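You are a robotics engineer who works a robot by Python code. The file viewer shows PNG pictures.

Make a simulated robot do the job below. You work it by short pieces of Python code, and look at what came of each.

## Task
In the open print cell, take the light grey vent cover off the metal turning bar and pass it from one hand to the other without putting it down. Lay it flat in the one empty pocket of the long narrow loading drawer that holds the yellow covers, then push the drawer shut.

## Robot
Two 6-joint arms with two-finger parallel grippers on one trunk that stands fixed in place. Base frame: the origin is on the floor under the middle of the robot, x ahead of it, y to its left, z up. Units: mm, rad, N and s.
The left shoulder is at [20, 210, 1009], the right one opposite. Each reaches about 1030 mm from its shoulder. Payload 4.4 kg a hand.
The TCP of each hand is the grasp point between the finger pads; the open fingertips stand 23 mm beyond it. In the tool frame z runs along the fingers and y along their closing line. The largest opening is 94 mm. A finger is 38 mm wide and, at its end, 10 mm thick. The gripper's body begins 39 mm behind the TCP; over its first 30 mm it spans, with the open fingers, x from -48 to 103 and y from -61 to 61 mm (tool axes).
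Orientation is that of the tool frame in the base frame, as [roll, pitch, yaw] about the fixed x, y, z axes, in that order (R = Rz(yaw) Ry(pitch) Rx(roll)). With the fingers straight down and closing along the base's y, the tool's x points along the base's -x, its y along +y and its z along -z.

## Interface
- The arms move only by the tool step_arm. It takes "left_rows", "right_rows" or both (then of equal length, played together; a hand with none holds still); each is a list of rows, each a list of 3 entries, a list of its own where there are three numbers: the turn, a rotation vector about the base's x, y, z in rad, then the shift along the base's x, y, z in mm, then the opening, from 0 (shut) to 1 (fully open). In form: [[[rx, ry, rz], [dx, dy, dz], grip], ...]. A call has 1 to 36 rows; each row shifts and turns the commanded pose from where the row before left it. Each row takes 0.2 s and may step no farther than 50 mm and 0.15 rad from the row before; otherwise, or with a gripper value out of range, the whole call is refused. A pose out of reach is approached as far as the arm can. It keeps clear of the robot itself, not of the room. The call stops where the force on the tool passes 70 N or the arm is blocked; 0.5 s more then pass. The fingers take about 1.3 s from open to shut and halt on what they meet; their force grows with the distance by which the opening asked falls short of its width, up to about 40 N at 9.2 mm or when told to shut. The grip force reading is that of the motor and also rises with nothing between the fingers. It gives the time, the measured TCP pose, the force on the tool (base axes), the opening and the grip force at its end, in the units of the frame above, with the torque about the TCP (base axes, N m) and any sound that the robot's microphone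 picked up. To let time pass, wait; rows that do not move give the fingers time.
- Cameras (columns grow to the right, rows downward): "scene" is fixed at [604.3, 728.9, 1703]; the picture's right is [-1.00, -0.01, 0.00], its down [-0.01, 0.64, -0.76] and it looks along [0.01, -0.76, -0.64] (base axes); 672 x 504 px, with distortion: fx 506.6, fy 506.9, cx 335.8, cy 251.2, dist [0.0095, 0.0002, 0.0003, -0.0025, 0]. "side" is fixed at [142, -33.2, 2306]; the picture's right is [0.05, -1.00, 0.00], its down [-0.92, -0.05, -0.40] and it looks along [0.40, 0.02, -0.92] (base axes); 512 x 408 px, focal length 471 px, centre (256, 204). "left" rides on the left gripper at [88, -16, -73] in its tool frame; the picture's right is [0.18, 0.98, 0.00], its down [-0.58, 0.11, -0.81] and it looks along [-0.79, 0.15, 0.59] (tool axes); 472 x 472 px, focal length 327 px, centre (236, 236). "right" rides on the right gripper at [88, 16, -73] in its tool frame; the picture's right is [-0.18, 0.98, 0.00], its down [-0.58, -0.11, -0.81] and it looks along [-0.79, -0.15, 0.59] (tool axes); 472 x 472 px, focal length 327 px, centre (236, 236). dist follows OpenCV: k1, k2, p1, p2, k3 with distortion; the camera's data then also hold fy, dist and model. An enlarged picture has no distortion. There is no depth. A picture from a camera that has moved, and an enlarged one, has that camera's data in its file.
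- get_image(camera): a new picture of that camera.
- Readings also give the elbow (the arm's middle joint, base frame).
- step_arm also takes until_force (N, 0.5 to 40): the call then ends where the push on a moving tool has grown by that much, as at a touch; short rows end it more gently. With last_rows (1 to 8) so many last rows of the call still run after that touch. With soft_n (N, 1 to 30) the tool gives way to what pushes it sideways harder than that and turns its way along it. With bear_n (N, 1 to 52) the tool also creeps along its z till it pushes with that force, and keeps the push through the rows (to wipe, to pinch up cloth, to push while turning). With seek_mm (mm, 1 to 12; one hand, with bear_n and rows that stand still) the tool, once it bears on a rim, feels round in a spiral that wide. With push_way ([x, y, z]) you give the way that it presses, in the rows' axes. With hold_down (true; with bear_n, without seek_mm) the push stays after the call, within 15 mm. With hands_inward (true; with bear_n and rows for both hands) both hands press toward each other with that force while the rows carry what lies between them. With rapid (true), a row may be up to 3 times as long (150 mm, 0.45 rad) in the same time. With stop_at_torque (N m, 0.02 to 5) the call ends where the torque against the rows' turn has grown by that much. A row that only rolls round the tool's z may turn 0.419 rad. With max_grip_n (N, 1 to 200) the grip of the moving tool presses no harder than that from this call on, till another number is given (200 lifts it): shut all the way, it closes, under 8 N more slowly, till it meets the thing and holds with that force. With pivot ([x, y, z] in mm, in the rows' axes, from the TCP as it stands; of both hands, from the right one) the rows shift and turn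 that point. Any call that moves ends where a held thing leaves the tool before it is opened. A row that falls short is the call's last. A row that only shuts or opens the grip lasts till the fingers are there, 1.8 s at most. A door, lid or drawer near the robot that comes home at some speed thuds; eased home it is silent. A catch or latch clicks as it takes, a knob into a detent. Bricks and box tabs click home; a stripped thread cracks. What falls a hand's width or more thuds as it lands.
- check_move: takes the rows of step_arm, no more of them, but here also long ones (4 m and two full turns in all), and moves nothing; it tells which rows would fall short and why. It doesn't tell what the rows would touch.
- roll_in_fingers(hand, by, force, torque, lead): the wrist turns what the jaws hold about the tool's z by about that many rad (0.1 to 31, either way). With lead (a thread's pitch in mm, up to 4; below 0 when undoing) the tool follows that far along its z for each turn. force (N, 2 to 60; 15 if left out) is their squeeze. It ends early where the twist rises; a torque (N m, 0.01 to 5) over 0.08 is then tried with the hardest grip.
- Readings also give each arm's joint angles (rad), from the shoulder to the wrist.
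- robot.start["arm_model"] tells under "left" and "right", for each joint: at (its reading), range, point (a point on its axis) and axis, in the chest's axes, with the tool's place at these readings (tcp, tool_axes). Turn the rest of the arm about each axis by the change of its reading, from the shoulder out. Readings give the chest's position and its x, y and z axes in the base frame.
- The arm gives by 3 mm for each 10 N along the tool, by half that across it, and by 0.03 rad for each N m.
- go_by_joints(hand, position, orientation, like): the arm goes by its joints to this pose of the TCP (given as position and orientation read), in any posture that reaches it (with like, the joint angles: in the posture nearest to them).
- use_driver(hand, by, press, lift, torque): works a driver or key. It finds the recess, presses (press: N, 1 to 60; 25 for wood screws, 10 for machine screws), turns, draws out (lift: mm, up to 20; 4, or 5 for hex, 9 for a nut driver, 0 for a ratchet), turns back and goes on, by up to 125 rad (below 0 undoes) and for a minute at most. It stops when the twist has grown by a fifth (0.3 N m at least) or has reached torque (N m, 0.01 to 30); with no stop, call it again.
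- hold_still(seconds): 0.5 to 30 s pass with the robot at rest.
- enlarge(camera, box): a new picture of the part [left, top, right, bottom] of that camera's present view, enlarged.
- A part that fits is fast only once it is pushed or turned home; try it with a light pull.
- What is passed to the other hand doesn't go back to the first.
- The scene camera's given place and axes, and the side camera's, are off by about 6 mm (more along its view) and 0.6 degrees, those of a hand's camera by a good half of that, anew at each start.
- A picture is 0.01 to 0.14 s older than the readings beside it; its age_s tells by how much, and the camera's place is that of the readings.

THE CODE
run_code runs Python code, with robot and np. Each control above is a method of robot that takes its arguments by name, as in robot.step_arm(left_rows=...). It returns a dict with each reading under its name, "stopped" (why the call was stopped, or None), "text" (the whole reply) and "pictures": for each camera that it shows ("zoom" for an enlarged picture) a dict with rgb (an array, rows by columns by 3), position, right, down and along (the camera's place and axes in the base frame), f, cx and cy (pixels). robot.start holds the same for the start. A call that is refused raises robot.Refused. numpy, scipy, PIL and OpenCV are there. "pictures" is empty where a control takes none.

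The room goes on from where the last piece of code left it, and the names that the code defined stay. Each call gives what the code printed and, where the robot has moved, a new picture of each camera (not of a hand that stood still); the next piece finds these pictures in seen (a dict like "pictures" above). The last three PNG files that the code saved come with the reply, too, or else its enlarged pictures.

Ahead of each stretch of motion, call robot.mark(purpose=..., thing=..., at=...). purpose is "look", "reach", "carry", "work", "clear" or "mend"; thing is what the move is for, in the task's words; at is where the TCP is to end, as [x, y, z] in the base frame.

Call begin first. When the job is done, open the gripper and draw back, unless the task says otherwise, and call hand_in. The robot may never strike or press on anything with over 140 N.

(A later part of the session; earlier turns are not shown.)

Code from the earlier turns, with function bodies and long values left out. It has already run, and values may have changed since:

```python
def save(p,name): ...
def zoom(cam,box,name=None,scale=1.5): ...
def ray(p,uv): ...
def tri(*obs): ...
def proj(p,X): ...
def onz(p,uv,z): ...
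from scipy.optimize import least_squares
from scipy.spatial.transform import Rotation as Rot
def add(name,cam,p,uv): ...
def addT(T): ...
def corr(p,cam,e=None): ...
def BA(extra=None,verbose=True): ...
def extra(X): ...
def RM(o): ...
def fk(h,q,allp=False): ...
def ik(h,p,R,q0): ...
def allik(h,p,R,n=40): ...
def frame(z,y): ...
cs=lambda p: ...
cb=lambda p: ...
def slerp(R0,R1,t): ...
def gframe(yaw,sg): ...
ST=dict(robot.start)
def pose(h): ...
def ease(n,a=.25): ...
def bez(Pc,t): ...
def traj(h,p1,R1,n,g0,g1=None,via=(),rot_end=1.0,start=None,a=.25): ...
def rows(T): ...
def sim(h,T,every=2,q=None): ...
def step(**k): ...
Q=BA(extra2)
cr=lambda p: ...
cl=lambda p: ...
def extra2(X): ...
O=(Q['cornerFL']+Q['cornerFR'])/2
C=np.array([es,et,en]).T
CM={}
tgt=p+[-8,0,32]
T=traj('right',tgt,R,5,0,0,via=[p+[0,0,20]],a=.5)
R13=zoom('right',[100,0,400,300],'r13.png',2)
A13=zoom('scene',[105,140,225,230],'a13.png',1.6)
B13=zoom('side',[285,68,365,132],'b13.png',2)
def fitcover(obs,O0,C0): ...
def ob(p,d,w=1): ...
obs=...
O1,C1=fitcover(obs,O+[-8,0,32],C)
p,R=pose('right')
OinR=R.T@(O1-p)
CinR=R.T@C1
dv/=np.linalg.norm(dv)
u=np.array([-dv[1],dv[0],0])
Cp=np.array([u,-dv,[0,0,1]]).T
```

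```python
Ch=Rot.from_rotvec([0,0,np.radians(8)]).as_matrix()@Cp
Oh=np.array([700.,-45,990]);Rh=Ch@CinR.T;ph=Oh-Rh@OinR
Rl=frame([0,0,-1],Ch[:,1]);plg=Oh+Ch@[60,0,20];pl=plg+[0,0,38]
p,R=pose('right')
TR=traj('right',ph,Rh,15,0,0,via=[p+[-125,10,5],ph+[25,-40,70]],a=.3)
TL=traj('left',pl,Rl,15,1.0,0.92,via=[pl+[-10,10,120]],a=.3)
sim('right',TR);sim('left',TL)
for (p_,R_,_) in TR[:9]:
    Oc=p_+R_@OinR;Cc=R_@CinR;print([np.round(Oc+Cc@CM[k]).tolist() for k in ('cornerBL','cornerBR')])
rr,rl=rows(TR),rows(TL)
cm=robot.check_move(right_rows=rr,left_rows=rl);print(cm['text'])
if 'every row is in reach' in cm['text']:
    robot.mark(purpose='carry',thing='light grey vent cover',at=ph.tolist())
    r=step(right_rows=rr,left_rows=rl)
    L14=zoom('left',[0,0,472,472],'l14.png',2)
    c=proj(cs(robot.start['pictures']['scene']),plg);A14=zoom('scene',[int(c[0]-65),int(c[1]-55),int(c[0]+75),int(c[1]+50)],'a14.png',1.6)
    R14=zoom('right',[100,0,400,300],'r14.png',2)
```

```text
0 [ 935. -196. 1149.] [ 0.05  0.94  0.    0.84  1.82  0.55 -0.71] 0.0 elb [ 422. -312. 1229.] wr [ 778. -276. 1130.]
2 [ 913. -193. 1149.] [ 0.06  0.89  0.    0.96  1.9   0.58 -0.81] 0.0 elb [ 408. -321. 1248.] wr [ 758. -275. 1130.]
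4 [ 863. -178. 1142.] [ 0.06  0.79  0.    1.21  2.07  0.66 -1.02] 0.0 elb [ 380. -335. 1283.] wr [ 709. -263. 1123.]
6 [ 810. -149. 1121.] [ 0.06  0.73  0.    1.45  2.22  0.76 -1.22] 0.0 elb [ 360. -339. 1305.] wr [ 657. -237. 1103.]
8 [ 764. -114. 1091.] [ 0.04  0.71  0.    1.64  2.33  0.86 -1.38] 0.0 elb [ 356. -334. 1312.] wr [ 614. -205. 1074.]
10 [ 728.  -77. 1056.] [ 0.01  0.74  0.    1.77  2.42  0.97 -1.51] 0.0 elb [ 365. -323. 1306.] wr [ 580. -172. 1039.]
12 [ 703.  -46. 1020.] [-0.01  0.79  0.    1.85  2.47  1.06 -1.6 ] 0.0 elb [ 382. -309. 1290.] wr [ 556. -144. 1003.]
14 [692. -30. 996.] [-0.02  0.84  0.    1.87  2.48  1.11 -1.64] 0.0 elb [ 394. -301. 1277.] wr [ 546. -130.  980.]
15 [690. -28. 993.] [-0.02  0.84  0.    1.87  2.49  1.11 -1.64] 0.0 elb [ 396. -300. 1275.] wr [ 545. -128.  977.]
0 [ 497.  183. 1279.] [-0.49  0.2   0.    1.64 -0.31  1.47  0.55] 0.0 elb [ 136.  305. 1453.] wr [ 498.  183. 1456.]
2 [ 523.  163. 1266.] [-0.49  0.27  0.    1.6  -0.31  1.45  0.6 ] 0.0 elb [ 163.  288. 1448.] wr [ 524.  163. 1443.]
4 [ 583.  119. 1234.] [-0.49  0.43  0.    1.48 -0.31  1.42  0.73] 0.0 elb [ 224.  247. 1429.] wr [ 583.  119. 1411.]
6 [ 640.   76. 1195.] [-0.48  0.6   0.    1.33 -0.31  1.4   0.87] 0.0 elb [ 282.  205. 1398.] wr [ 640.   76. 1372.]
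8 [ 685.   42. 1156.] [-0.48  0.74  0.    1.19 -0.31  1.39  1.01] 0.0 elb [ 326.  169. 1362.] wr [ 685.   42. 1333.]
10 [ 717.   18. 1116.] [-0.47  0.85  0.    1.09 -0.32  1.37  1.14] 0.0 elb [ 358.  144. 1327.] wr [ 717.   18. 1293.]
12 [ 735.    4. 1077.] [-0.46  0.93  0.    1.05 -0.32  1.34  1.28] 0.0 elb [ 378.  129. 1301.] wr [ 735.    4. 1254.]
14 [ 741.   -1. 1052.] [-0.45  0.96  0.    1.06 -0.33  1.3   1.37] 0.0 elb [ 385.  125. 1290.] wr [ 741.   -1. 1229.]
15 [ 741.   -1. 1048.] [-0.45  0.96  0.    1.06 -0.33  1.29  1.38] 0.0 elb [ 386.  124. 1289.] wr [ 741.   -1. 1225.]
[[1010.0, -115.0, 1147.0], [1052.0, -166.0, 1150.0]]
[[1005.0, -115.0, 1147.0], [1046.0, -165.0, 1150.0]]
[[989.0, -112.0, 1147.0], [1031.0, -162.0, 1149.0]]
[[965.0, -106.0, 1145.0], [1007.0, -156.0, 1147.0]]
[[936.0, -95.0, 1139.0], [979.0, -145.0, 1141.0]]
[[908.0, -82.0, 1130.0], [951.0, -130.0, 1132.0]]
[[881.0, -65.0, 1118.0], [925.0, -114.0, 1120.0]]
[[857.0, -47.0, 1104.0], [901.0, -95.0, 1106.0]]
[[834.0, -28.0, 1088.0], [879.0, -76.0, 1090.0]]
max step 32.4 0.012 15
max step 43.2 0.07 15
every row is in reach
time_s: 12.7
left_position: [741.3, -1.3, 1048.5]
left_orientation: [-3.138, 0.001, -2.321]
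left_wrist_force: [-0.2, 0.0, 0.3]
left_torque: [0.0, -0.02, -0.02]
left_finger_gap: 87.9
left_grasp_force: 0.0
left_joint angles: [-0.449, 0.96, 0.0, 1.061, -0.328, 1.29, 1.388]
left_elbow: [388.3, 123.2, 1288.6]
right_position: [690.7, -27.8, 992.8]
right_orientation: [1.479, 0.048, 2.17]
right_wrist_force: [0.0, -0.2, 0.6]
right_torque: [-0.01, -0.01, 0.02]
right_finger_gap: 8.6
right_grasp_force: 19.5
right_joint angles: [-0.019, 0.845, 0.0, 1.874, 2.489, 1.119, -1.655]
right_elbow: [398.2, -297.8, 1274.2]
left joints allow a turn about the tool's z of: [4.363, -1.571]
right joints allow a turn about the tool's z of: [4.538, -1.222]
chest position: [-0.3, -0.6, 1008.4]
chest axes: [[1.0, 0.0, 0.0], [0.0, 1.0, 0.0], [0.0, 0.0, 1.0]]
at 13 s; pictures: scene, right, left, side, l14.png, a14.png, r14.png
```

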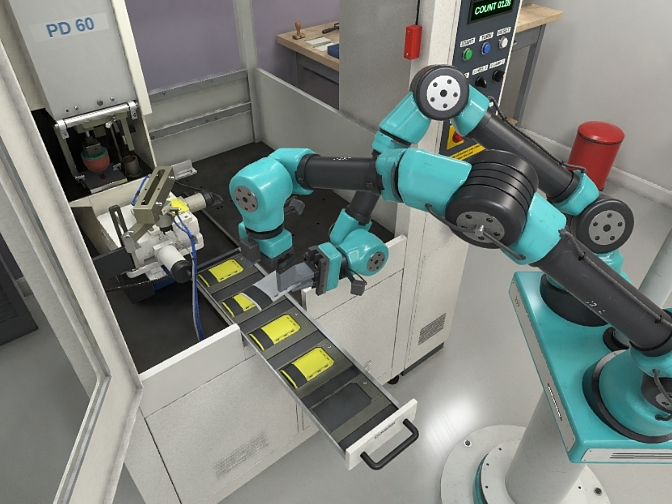

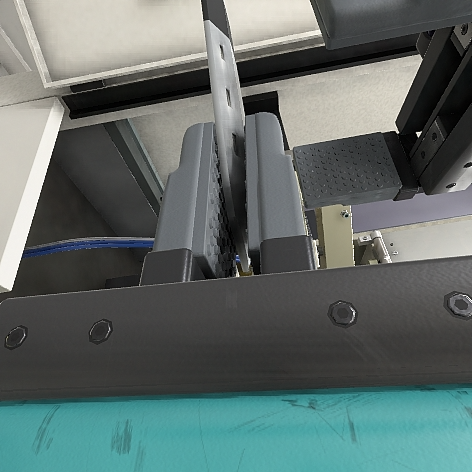

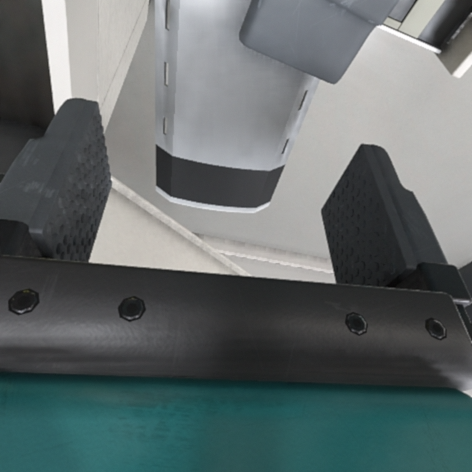

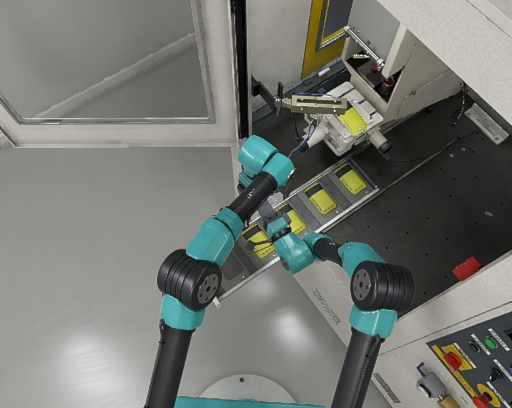

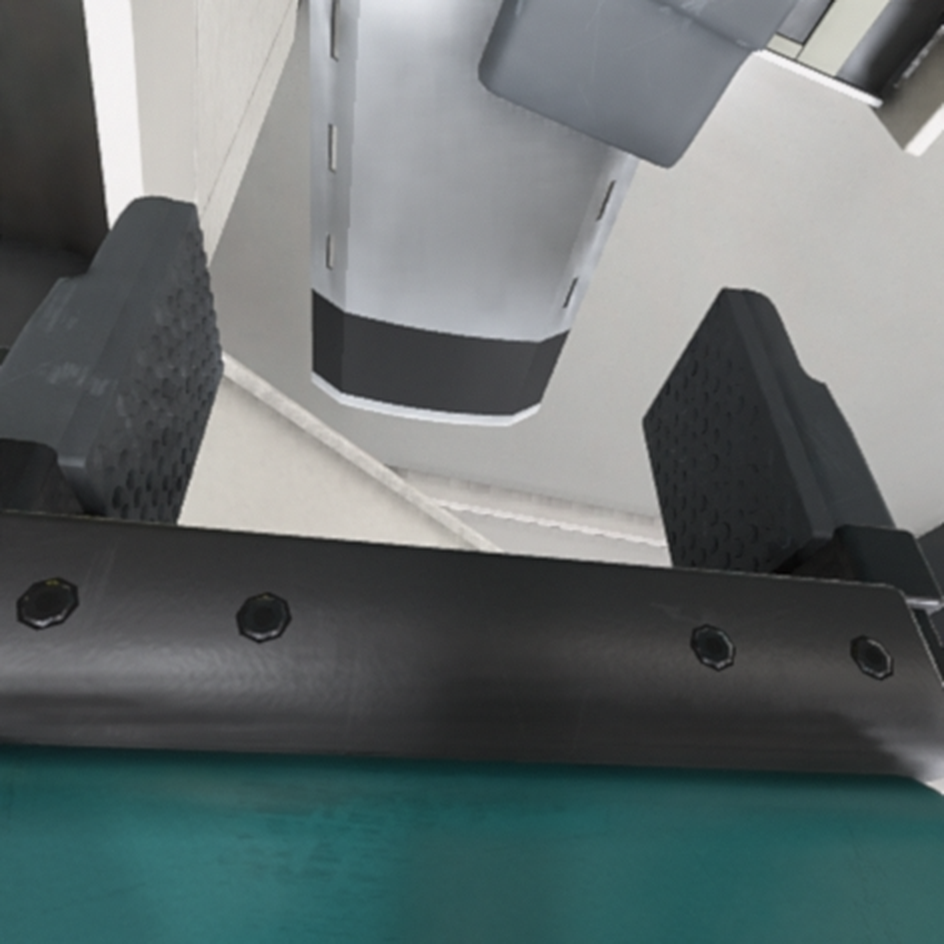

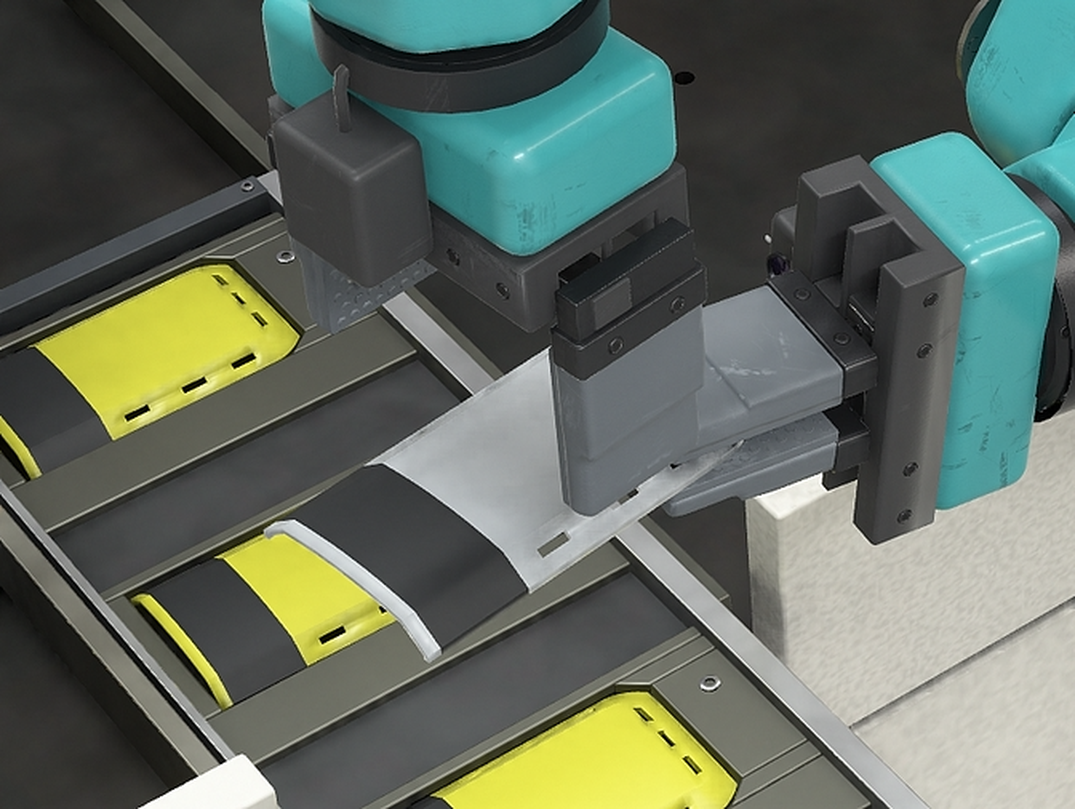

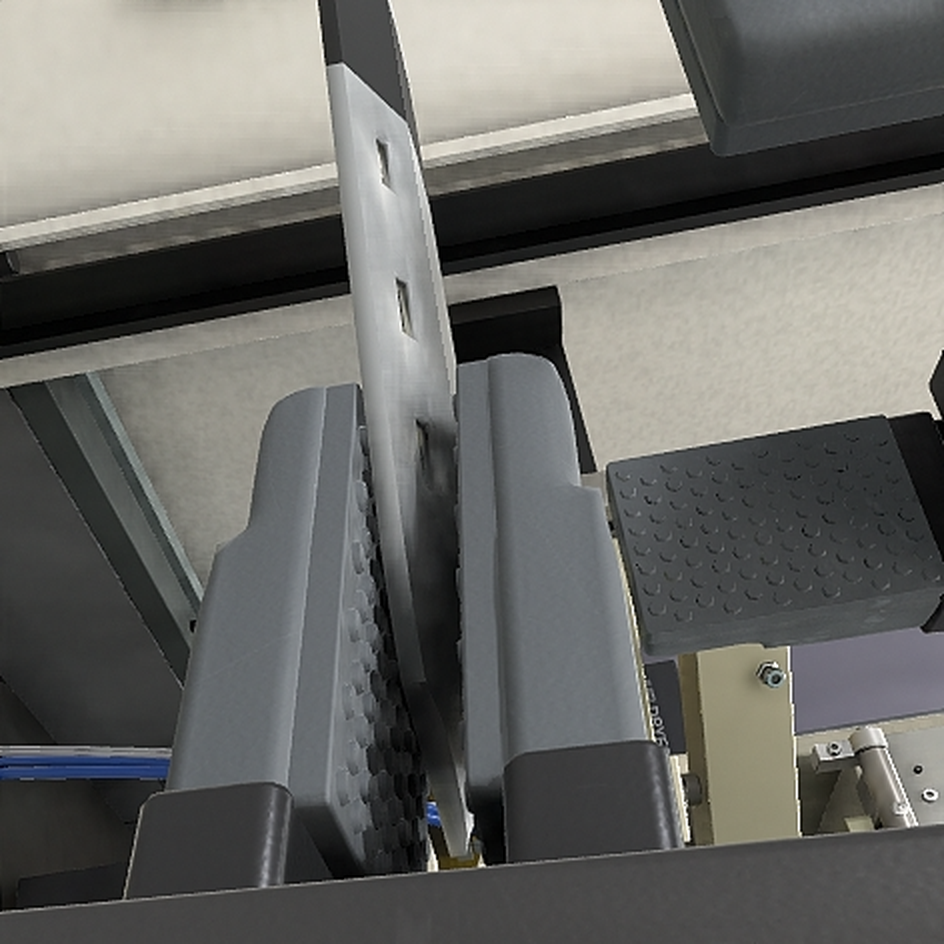

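```python
p14,R14_=pose('left')
addT({'g1':dict(L14=(196,205),R14=(645,632)),'g2':dict(L14=(224,366),R14=(607,465),A14=(330,333)),'g3':dict(L14=(724,289),R14=(714,153)),'g4':dict(L14=(643,421),A14=(565,503)),
'h_ventL1':dict(L14=(571,292),A14=(553,544),R14=(384,163)),'h_ventL2':dict(L14=(607,200),R14=(404,307)),'h_blackL':dict(L14=(570,330),A14=(528,586),R14=(342,63)),
'h_blackTL':dict(L14=(535,343),A14=(503,551),R14=(406,120)),'h_blackTR':dict(L14=(345,313),A14=(383,464)),'h_blackR':dict(L14=(313,289),A14=(364,465))})
def extra3(X):
    t=lambda k:R14_.T@(X[k]-p14)
    return np.concatenate([extra2(X),(t('g1')-[18.7,-44.8,22.5])/.6,(t('g2')-[-18.7,-44.8,22.5])/.6,(t('g3')-[18.7,44.8,22.5])/.6,(t('g4')-[-18.7,44.8,22.5])/.6])
Q.update(BA(extra3,True))
for k in ('g1','g2','g3','g4','h_ventL1','h_ventL2','h_blackL','h_blackR','h_blackTL','h_blackTR'): print(k,R14_.T@(Q[k]-p14))
for i in '123': CM['ventR'+i]=CM['ventL'+i]*[1,-1,1]
CM['blackL']=np.array([83.2,32.8,1.0]);CM['blackR']=CM['blackL']*[1,-1,1]
obs=ob(cs(A14),dict(ventL1=(553,544),blackL=(528,586),cornerBL=(428,660),cornerBR=(265,532),blackR=(364,465)))+ob(cl(L14),dict(ventL1=(571,292),ventL2=(607,200),blackL=(570,330),ventR1=(329,251),ventR2=(332,147),ventR3=(334,28),blackR=(313,289)))+ob(cr(R14),dict(ventL1=(384,163),ventL2=(404,307),blackL=(342,63),cornerFL=(426,683)))
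O2,C2=fitcover(obs,Oh,Ch);print(O2,'\n',C2)
print('left tool in cover frame',C2.T@(p14-O2),'\n',C2.T@R14_)
for k in ('g1','g2','g3','g4'): print(k,C2.T@(Q[k]-O2))
```

```text
cost 75.75612555819617 341
scene [-4.072  0.649 -9.311] [-0.001  0.525  0.314]
side [-0.042  2.292 -6.524] [-0.336 -0.07  -0.215]
right [-0.709  2.943  7.012] [ 0.178 -0.314  0.343]
left [1.656 3.487 3.338] [0.068 0.585 0.458]
bar_a [1015.8  -94.2 1116.3] [0.5 0.5 0.4] [0.9, 1.1]
bar_b [ 979.3  -94.1 1116.2] [0.5 0.4 0.4] [0.9, 1.1]
bar_b_low [ 979.7  -93.6 1080.5] [0.5 0.5 0.6] [0.4, 0.4]
bar_c [1015.1 -260.  1116. ] [0.6 0.4 0.4] [0.6, 0.7]
bar_d [ 978.1 -260.1 1116. ] [0.6 0.4 0.3] [0.5, 2.7, 2.9]
brass [ 961.9 -158.6 1052.6] [0.5 0.4 0.5] [0.9, 1.3, 1.3]
ch_far1 [573.2  34.7 717.1] [0.9 1.  1.7] [2.6, 2.3]
ch_far2 [561.5  34.8 718.1] [0.8 0.9 1.6] [1.1, 1.0]
ch_near1 [528.2  77.9 718.1] [0.8 0.9 1.6] [0.5, 0.5]
ch_near2 [530.   88.8 716.8] [0.8 0.9 1.6] [0.1, 0.1]
f1 [ 898.  -192.  1092.6] [0.4 0.3 0.3] [8.1, 0.4, 1.1]
f2 [ 914.6 -225.4 1094.8] [0.5 0.3 0.3] [0.6, 0.4]
f3 [ 891.7 -191.9 1143. ] [0.4 0.3 0.3] [1.1, 0.6]
fs1 [ 853.5 -242.7 1152.2] [0.5 0.5 0.6] [0.6, 0.9]
fs2 [ 844.9 -225.  1151.6] [0.5 0.5 0.6] [0.2, 0.4]
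g1 [ 761.7  -45.5 1025.5] [0.4 0.3 0.3] [0.6, 1.1]
g2 [ 786.7  -18.6 1025.7] [0.4 0.3 0.3] [3.0, 0.9, 2.6]
g3 [ 695.3   16.2 1025.5] [0.4 0.3 0.3] [1.8, 0.7]
g4 [ 720.5   43.6 1025.5] [0.4 0.4 0.4] [0.7, 0.9]
h_blackL [732.8  39.7 991.2] [0.5 0.3 0.3] [0.8, 1.6, 0.8]
h_blackR [780.6  -5.6 990.6] [0.5 0.4 0.5] [0.2, 0.2]
h_blackTL [739.6  33.7 997.9] [0.5 0.3 0.3] [3.3, 2.0, 0.9]
h_blackTR [774.4   0.5 997.1] [0.5 0.4 0.5] [1.3, 1.5]
h_ventL1 [727.   26.9 994.2] [0.4 0.3 0.3] [1.5, 1.1, 0.5]
h_ventL2 [710.2   9.1 993.9] [0.5 0.3 0.3] [0.5, 0.2]
pk_far_back [661.  103.9 716.4] [0.9 0.8 1.5] [2.8, 1.8, 0.8]
pk_near_back [618.1 159.1 716.3] [0.8 0.9 1.6] [0.2, 0.2]
s0 [ 910.  -436.1  725.4] [1.3 1.2 1.8] [0.2, 0.6, 0.8]
s1 [ 891.1 -402.2  718.1] [1.2 1.1 1.2] [0.3, 0.4, 0.6]
s2 [ 802.2 -291.4  718.2] [1.  1.  1.2] [0.6, 0.5, 0.2]
s3 [ 713.3 -180.2  718.2] [0.9 0.9 1.2] [0.2, 0.3, 0.1]
s4 [625.5 -70.4 718.1] [0.8 0.9 1.2] [0.4, 0.4]
screw [541.2  34.6 718.2] [0.8 0.9 1.2] [0.4, 0.4]
screw1 [ 982.  -161.3 1062.9] [0.5 0.3 0.4] [1.7, 1.0, 1.7, 0.8]
screw2 [ 974.4 -183.1 1063.9] [0.6 0.3 0.4] [2.3, 2.3, 1.4]
silver [ 954.9 -179.7 1055. ] [0.5 0.4 0.5] [0.6, 0.6, 0.2]
ventE1 [ 947.9 -196.4 1120.7] [0.5 0.3 0.3] [1.0, 0.9, 0.2]
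ventE2 [ 957.  -207.6 1122.3] [0.5 0.3 0.3] [1.3, 1.2, 0.3]
ventE3 [ 966.  -218.9 1123. ] [0.5 0.3 0.3] [0.3, 0.9, 0.7]
ventL1 [ 986.  -146.8 1123.2] [0.5 0.3 0.3] [0.5, 2.8, 1.2, 2.8]
ventL2 [ 967.7 -162.2 1120.6] [0.5 0.3 0.3] [0.3, 1.5, 2.0, 2.7]
ventL3 [ 951.6 -175.7 1118.6] [0.5 0.3 0.3] [1.3, 1.2, 3.7, 2.2]
y3e1 [ 716.7 -140.3  720.7] [0.8 0.9 1.4] [0.2, 0.1, 0.1, 0.2]
y3e2 [ 726.1 -151.6  720.9] [0.8 0.9 1.4] [1.0, 0.2, 0.3, 1.0]
y3e3 [ 735.2 -163.1  720.3] [0.9 0.9 1.5] [1.7, 0.9, 0.1, 1.2]
y3v1 [755.7 -92.5 716.9] [0.9 0.9 1.5] [0.7, 1.6, 2.2]
y3v2 [ 736.5 -106.5  718.3] [0.9 0.9 1.5] [0.5, 1.0, 1.1]
y3v3 [ 719.8 -118.7  720.4] [0.9 0.9 1.5] [0.6, 2.0, 2.6]
y4e1 [628.7 -31.5 721.4] [0.8 0.9 1.6] [0.0, 0.0]
y4e2 [637.6 -42.7 721.4] [0.8 0.9 1.6] [0.1, 0.1]
y4e3 [646.6 -53.9 721.1] [0.8 0.9 1.6] [0.1, 0.1]
y4v1 [666.6  17.3 718.3] [0.8 0.8 1.5] [0.7, 1.4, 1.3]
y4v2 [648.2   2.4 717.8] [0.8 0.9 1.5] [0.3, 0.3]
y4v3 [631.7 -11.1 718.3] [0.8 0.9 1.6] [0.1, 0.1]
g1 [ 18.463 -45.009  23.094]
g2 [-18.307 -44.931  22.954]
g3 [18.615 45.684 22.799]
g4 [-18.633  45.886  22.812]
h_ventL1 [-10.852  29.855  54.232]
h_ventL2 [13.65  30.094 54.429]
h_blackL [-24.162  34.366  57.237]
h_blackR [-23.599 -31.455  58.015]
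h_blackTL [-24.4    25.269  50.519]
h_blackTR [-23.867 -22.813  51.49 ]
res [3.3 1.6 3.7 3.  1.4 0.6 1.8 2.9 1.8 2.9 4.8 2.2 4.2 4.4 5.6 6.8]
[699.691 -43.784 989.919] 
 [[ 0.686 -0.728  0.013]
 [ 0.728  0.686 -0.003]
 [-0.007  0.012  1.   ]]
left tool in cover frame [59.036 -0.46  59.012] 
 [[-1.    -0.005  0.008]
 [-0.005  1.    -0.015]
 [-0.008 -0.015 -1.   ]]
g1 [ 41.001 -45.919  36.468]
g2 [ 77.768 -45.639  36.902]
g3 [40.365 44.765 35.361]
g4 [77.61  45.17  35.644]
at 13 s; pictures: none, as the robot has not moved
```

```python
Rl=C2@np.diag([-1,1,-1.]);plg=O2+C2@[60,0,19.8]
robot.mark(purpose='reach',thing='light grey vent cover',at=plg.tolist())
T=traj('left',plg,Rl,5,0.92,0.82,a=.5)
r=step(left_rows=rows(T))
L15=zoom('left',[40,0,400,300],'l15.png',2)
A15=zoom('scene',[222,238,334,322],'a15.png',1.6)
R15=zoom('right',[130,0,330,200],'r15.png',2)
```

```text
max step 12.1 0.006 5
time_s: 14.1
left_position: [740.3, -0.6, 1008.7]
left_orientation: [3.124, -0.006, -2.327]
left_wrist_force: [0.3, -0.2, 0.2]
left_torque: [0.02, 0.0, 0.03]
left_finger_gap: 77.7
left_grasp_force: 0.2
left_joint angles: [-0.431, 0.988, 0.0, 1.107, -0.337, 1.236, 1.391]
left_elbow: [393.4, 123.3, 1274.9]
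right_position: [690.8, -28.0, 993.0]
right_orientation: [1.479, 0.048, 2.17]
right_wrist_force: [0.1, 0.6, -0.4]
right_torque: [-0.02, 0.05, -0.03]
right_finger_gap: 8.6
right_grasp_force: 19.1
right_joint angles: [-0.019, 0.845, 0.0, 1.874, 2.489, 1.119, -1.655]
right_elbow: [398.2, -297.8, 1274.2]
left joints allow a turn about the tool's z of: [4.363, -1.571]
chest position: [-0.3, -0.6, 1008.4]
chest axes: [[1.0, 0.0, 0.0], [0.0, 1.0, 0.0], [0.0, 0.0, 1.0]]
at 14 s; pictures: scene, left, side, l15.png, a15.png, r15.png
```

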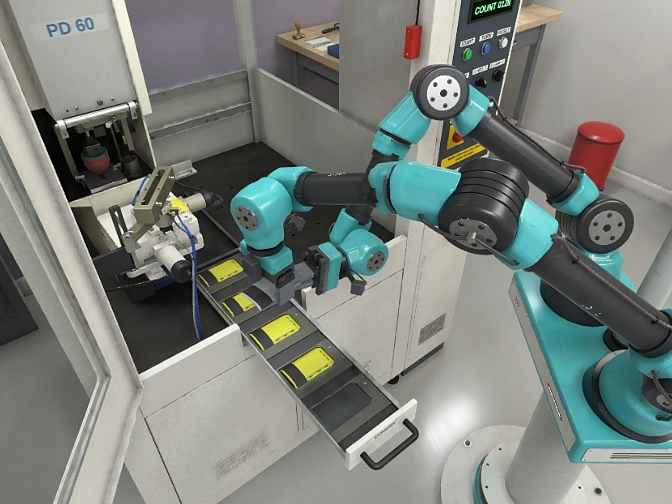

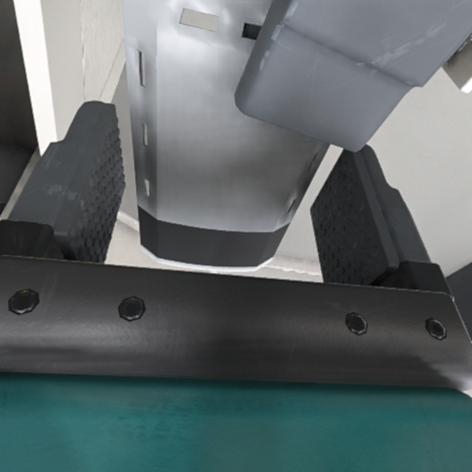

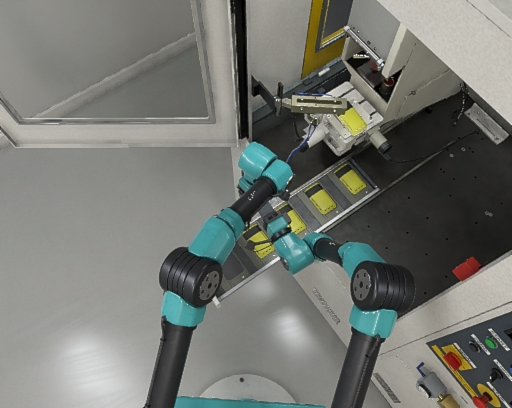

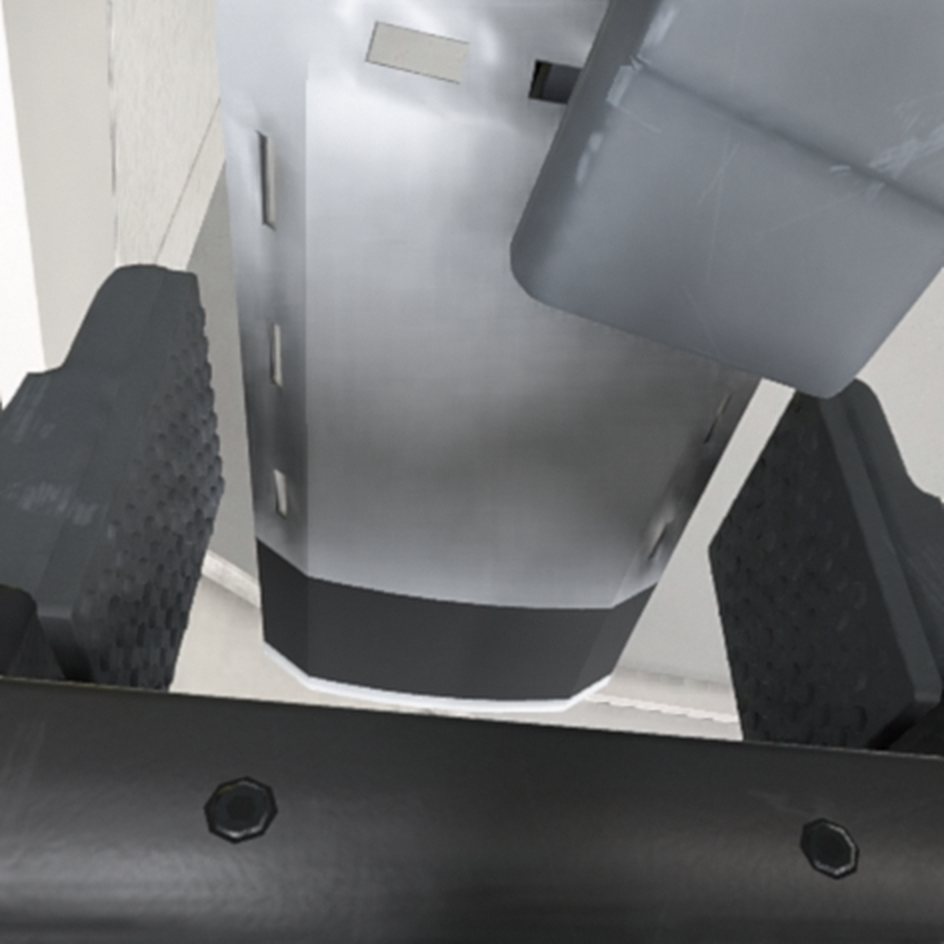

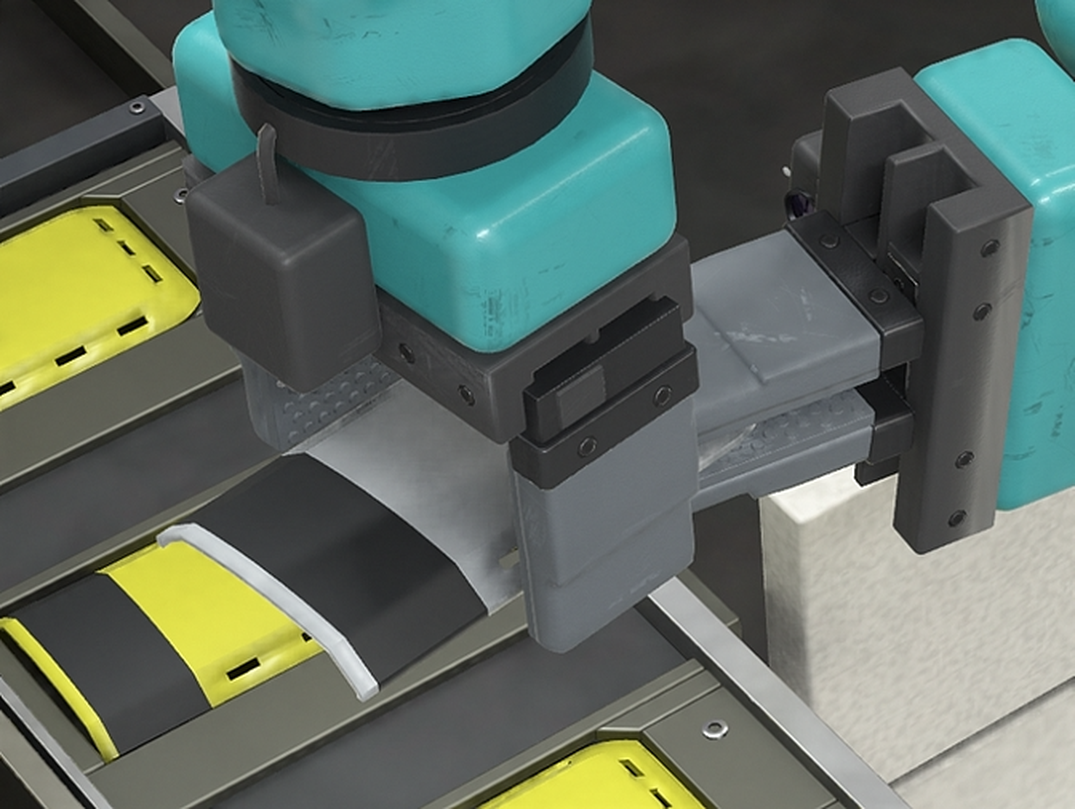

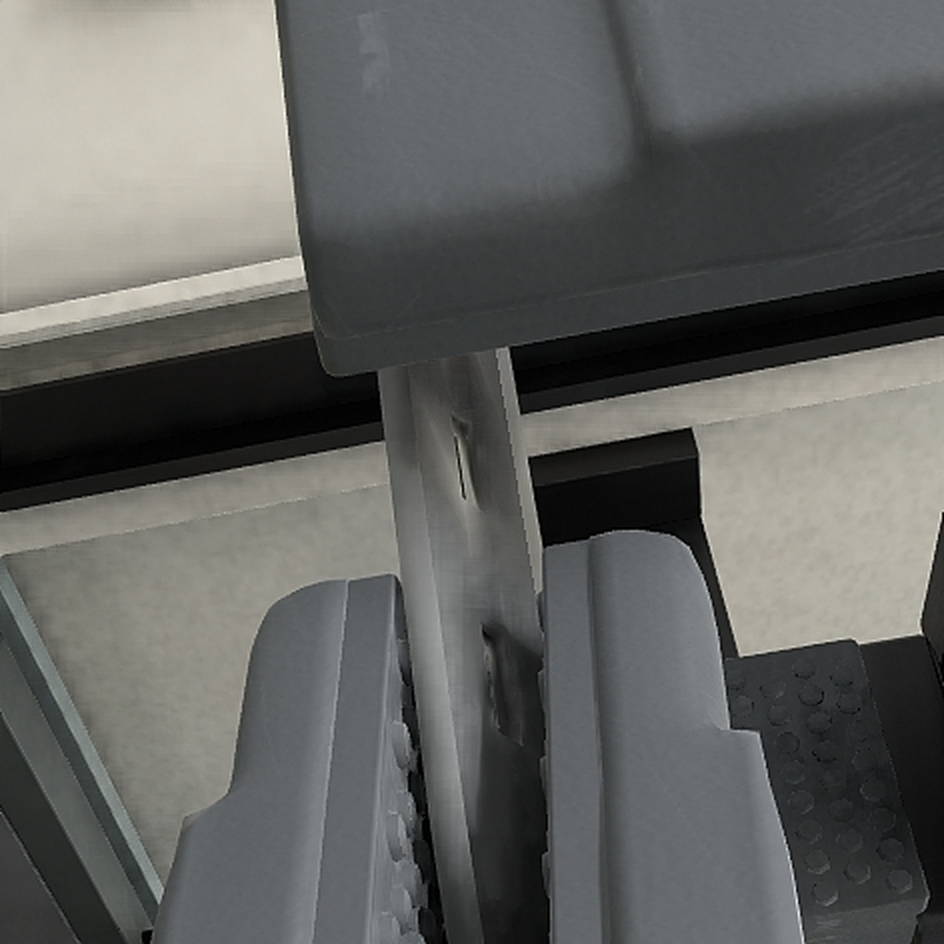

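```python
r=step(left_rows=[[[0,0,0],[0,0,0],0.0]],max_grip_n=12)
L16=zoom('left',[40,0,400,300],'l16.png',2)
A16=zoom('scene',[222,238,334,322],'a16.png',1.6)
R16=zoom('right',[130,0,330,200],'r16.png',2)
```

```text
time_s: 15.5
left_position: [740.2, -1.1, 1008.7]
left_orientation: [3.126, -0.004, -2.325]
left_wrist_force: [2.7, -1.2, 0.7]
left_mean force: [0.66, -0.16, 0.13]
left_torque: [-0.01, -0.01, 0.05]
left_finger_gap: 65.4
left_grasp_force: 10.1
left_joint angles: [-0.431, 0.988, 0.0, 1.107, -0.337, 1.234, 1.393]
left_elbow: [397.2, 123.9, 1278.3]
right_position: [689.0, -27.4, 991.7]
right_orientation: [1.476, 0.05, 2.171]
right_wrist_force: [-2.2, 1.7, 0.2]
right_mean force: [-0.83, 0.06, -0.09]
right_torque: [-0.04, 0.0, 0.08]
right_finger_gap: 8.6
right_grasp_force: 18.8
right_joint angles: [-0.019, 0.845, 0.0, 1.876, 2.485, 1.121, -1.655]
right_elbow: [398.2, -297.8, 1274.2]
left joints allow a turn about the tool's z of: [4.363, -1.571]
chest position: [-0.3, -0.6, 1008.4]
chest axes: [[1.0, 0.0, 0.0], [0.0, 1.0, 0.0], [0.0, 0.0, 1.0]]
at 16 s; pictures: scene, left, side, l16.png, a16.png, r16.png
```

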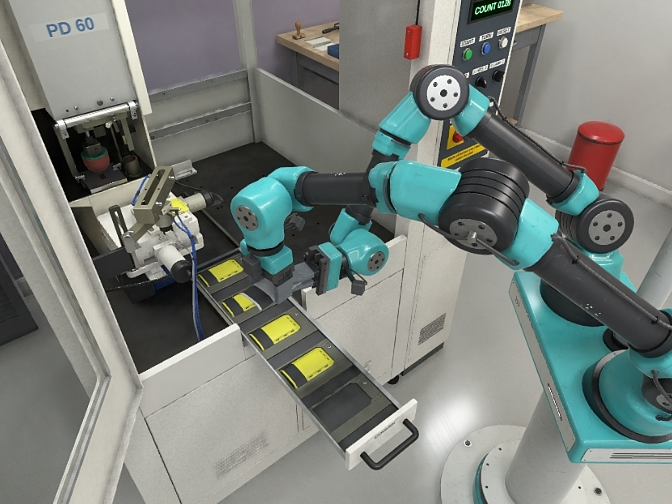

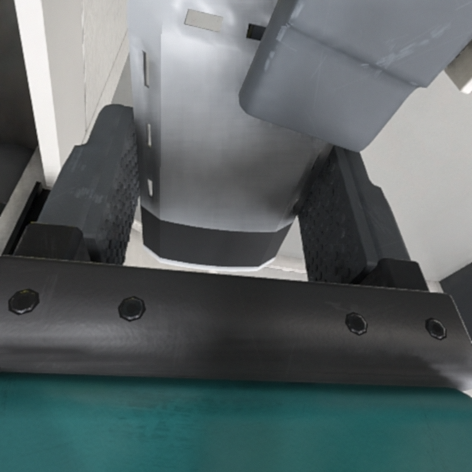

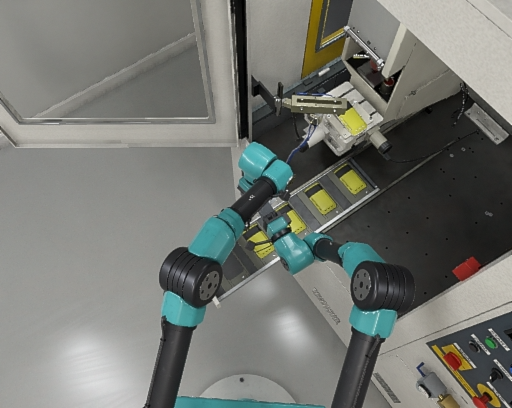

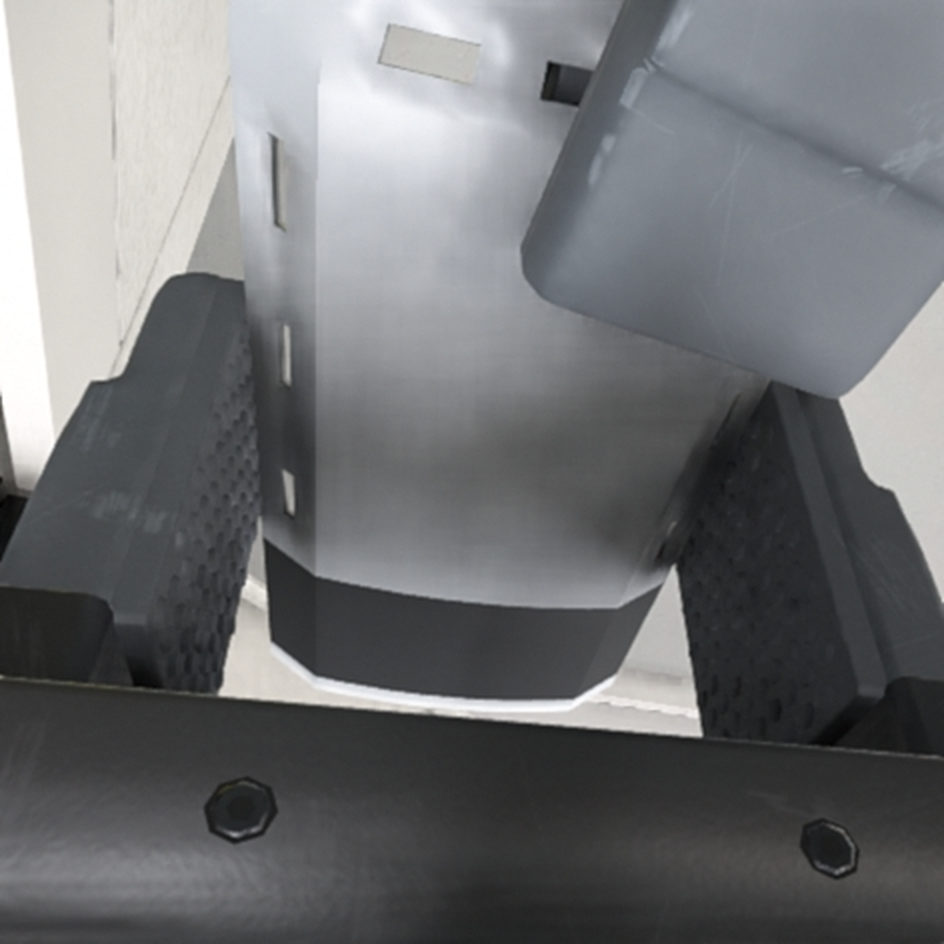

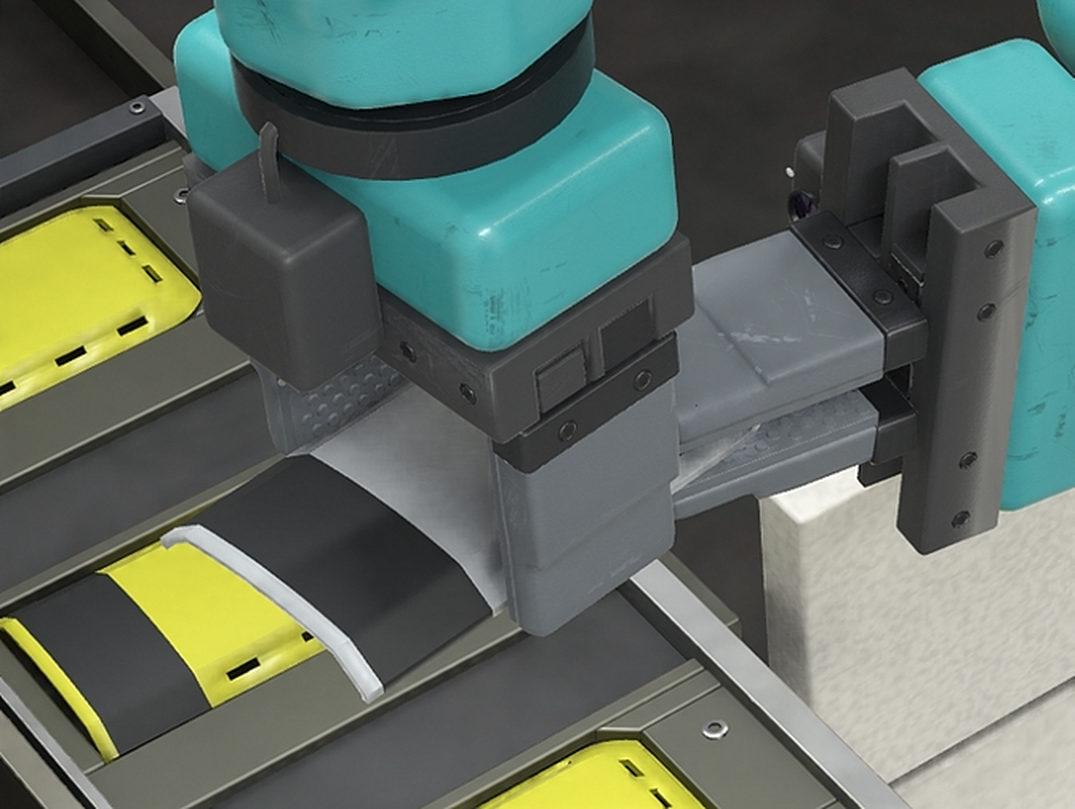

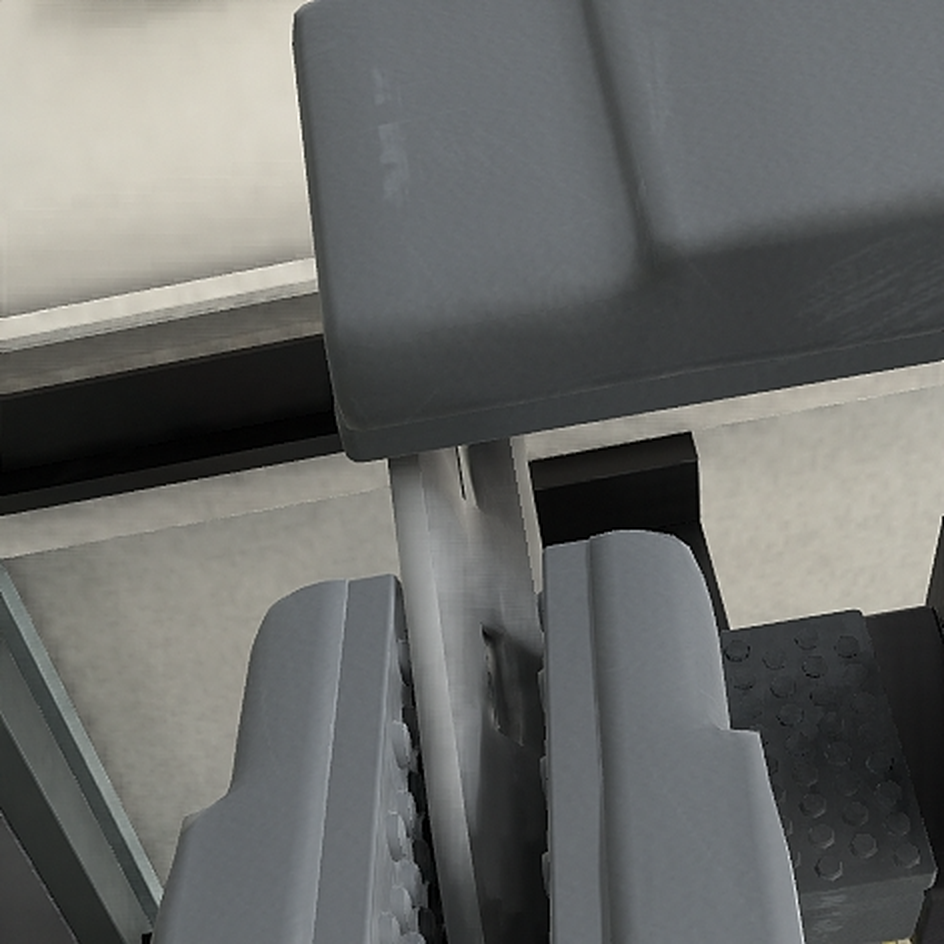

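```python
dv=Q['s1']-Q['screw'];dv[2]=0;dv/=np.linalg.norm(dv);u=np.array([-dv[1],dv[0],0]);Cp=np.array([u,-dv,[0,0,1]]).T;print(dv)
for k in ('pk_far_back','pk_near_back','ch_far1','ch_far2','ch_near1','ch_near2','screw','s4','y4e1','y4e2','y4e3','y4v1','y4v2','y4v3'): print(k,Cp.T@(Q[k]-Q['screw']))
pc=(Q['pk_far_back']+Q['pk_near_back']+Q['ch_far2']+Q['ch_near1'])/4;print('pocket centre',pc)
p,R=pose('right')
for tg,rv in (([690,-170,1130],[0,0,0]),([680,-180,1100],[0,0,-.15]),([660,-170,1080],[-.1,.3,-.1]),([640,-190,1120],[-.2,.6,-.1])):
    R1_=Rot.from_rotvec(rv).as_matrix()@R
    T=traj('right',np.array(tg,float),R1_,10,.35,.35,via=[p-R[:,2]*110]);print(tg,rv);sim('right',T,3)
Rp=Cp@np.diag([-1,1,-1.])
q=np.array(ST['left_joint angles'])
for tg in (pc+[0,0,60],[470,215,740],[600,50,740],[733,-115,740]):
    q,e=ik('left',np.array(tg,float),Rp,q);print(tg,np.round(q,2),round(e,1),np.round(fk('left',q,True)[2][[3,4,5]]).tolist())
```

```text
[ 0.625 -0.78   0.   ]
pk_far_back [136.898 -20.806  -1.741]
pk_near_back [137.852  49.058  -1.853]
ch_far1 [ 25.121 -19.921  -1.05 ]
ch_far2 [ 15.984 -12.58   -0.056]
ch_near1 [16.958 41.868 -0.077]
ch_near2 [25.22  49.308 -1.392]
screw [0. 0. 0.]
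s4 [   0.171 -134.64    -0.02 ]
y4e1 [  27.025 -106.305    3.19 ]
y4e2 [  26.944 -120.598    3.283]
y4e3 [  26.964 -135.022    2.892]
y4v1 [ 87.074 -91.958   0.187]
y4v2 [ 63.411 -92.034  -0.374]
y4v3 [ 42.08  -92.209   0.104]
pocket centre [592.215  93.904 717.231]
[690, -170, 1130] [0, 0, 0]
0 [689. -27. 992.] [-0.02  0.85  0.    1.88  2.49  1.12 -1.66] 0.0 elb [ 397. -299. 1274.] wr [ 544. -128.  975.]
3 [655. -61. 997.] [ 0.04  0.78  0.    1.99  2.44  1.17 -1.67] 0.0 elb [ 378. -326. 1289.] wr [ 510. -161.  980.]
6 [ 647. -112. 1040.] [ 0.1   0.65  0.    2.01  2.34  1.11 -1.57] 0.0 elb [ 334. -358. 1324.] wr [ 502. -212. 1023.]
9 [ 683. -164. 1119.] [ 0.11  0.53  0.    1.84  2.19  0.93 -1.3 ] 0.0 elb [ 289. -371. 1358.] wr [ 538. -264. 1102.]
10 [ 690. -170. 1130.] [ 0.11  0.52  0.    1.81  2.16  0.91 -1.25] 0.0 elb [ 285. -371. 1361.] wr [ 545. -270. 1113.]
[680, -180, 1100] [0, 0, -0.15]
0 [689. -27. 992.] [-0.02  0.85  0.    1.88  2.49  1.12 -1.66] 0.0 elb [ 397. -299. 1274.] wr [ 544. -128.  975.]
3 [654. -61. 995.] [ 0.03  0.78  0.    2.01  2.49  1.19 -1.71] 0.0 elb [ 379. -325. 1288.] wr [ 505. -156.  978.]
6 [ 643. -116. 1029.] [ 0.1   0.67  0.    2.06  2.47  1.16 -1.67] 0.0 elb [ 340. -357. 1318.] wr [ 490. -202. 1012.]
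9 [ 674. -173. 1091.] [ 0.14  0.55  0.    1.96  2.4   1.   -1.52] 0.0 elb [ 296. -376. 1350.] wr [ 516. -252. 1075.]
10 [ 680. -180. 1100.] [ 0.14  0.54  0.    1.93  2.39  0.98 -1.5 ] 0.0 elb [ 292. -377. 1353.] wr [ 522. -257. 1083.]
[660, -170, 1080] [-0.1, 0.3, -0.1]
0 [689. -27. 992.] [-0.02  0.85  0.    1.88  2.49  1.12 -1.66] 0.0 elb [ 397. -299. 1274.] wr [ 544. -128.  975.]
3 [653. -61. 994.] [ 0.03  0.76  0.    2.01  2.49  1.09 -1.67] 0.0 elb [ 371. -325. 1298.] wr [ 504. -157.  991.]
6 [ 635. -112. 1021.] [ 0.08  0.61  0.    2.07  2.44  0.93 -1.58] 0.0 elb [ 321. -356. 1338.] wr [ 485. -203. 1038.]
9 [ 656. -164. 1073.] [ 0.1   0.48  0.    1.95  2.27  0.65 -1.31] 0.0 elb [ 270. -369. 1372.] wr [ 504. -249. 1108.]
10 [ 660. -170. 1080.] [ 0.1   0.47  0.    1.93  2.23  0.61 -1.26] 0.0 elb [ 265. -370. 1375.] wr [ 509. -254. 1117.]
[640, -190, 1120] [-0.2, 0.6, -0.1]
0 [689. -27. 992.] [-0.02  0.85  0.    1.88  2.49  1.12 -1.66] 0.0 elb [ 397. -299. 1274.] wr [ 544. -128.  975.]
3 [651. -62. 996.] [ 0.02  0.72  0.    2.02  2.49  0.99 -1.63] 0.0 elb [ 360. -326. 1310.] wr [ 503. -159. 1007.]
6 [ 628. -119. 1036.] [ 0.05  0.51  0.    2.05  2.37  0.64 -1.41] 0.0 elb [ 285. -355. 1368.] wr [ 483. -209. 1086.]
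9 [ 637. -183. 1110.] [-0.07  0.34  0.    1.84  1.33  0.22 -0.19] 0.0 elb [ 215. -344. 1414.] wr [ 503. -262. 1194.]
10 [ 640. -190. 1120.] [-0.1   0.33  0.    1.83  1.08  0.2   0.09] 0.0 elb [ 209. -340. 1418.] wr [ 508. -269. 1208.]
[592.215  93.904 777.231] [-0.24  0.93  0.    1.97 -0.84  0.47  1.71] 0.0 [[407.0, 206.0, 1273.0], [474.0, 155.0, 1179.0], [592.0, 94.0, 954.0]]
[470, 215, 740] [ 0.13  0.81  0.    2.4  -1.87  0.36  2.43] 0.0 [[384.0, 353.0, 1267.0], [417.0, 316.0, 1152.0], [470.0, 215.0, 917.0]]
[600, 50, 740] [-0.28  1.04  0.    1.9  -0.86  0.45  1.78] 0.0 [[426.0, 170.0, 1239.0], [488.0, 116.0, 1144.0], [600.0, 50.0, 917.0]]
[733, -115, 740] [-0.45  1.4   0.    1.03 -0.4   0.91  1.41] 0.0 [[441.0, 31.0, 1115.0], [538.0, -35.0, 1072.0], [733.0, -115.0, 917.0]]
at 16 s; pictures: none, as the robot has not moved
```

```python
rest=np.array([690.,-172,1140])
robot.mark(purpose='clear',thing='light grey vent cover',at=rest.tolist())
r=step(right_rows=[[[0,0,0],[0,0,0],0.36]])
L17=zoom('left',[40,0,400,300],'l17.png',2)
A17=zoom('scene',[222,238,334,322],'a17.png',1.6)
```

```text
time_s: 16.3
left_position: [740.6, -1.0, 1009.2]
left_orientation: [3.124, -0.004, -2.325]
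left_wrist_force: [0.0, -1.1, 0.0]
left_mean force: [1.2, -0.15, -0.06]
left_torque: [0.01, -0.03, 0.02]
left_finger_gap: 65.4
left_grasp_force: 9.6
left_joint angles: [-0.431, 0.986, 0.0, 1.11, -0.337, 1.234, 1.393]
left_elbow: [397.2, 123.9, 1278.3]
right_position: [689.4, -27.5, 991.8]
right_orientation: [1.476, 0.05, 2.171]
right_wrist_force: [-0.2, 0.1, 0.5]
right_mean force: [-1.03, -0.03, 0.05]
right_torque: [0.02, 0.01, -0.04]
right_finger_gap: 33.6
right_grasp_force: 0.1
right_joint angles: [-0.019, 0.845, 0.0, 1.876, 2.485, 1.119, -1.653]
right_elbow: [398.2, -297.8, 1274.2]
right joints allow a turn about the tool's z of: [4.538, -1.222]
chest position: [-0.3, -0.6, 1008.4]
chest axes: [[1.0, 0.0, 0.0], [0.0, 1.0, 0.0], [0.0, 0.0, 1.0]]
at 16 s; pictures: scene, right, side, l17.png, a17.png
```

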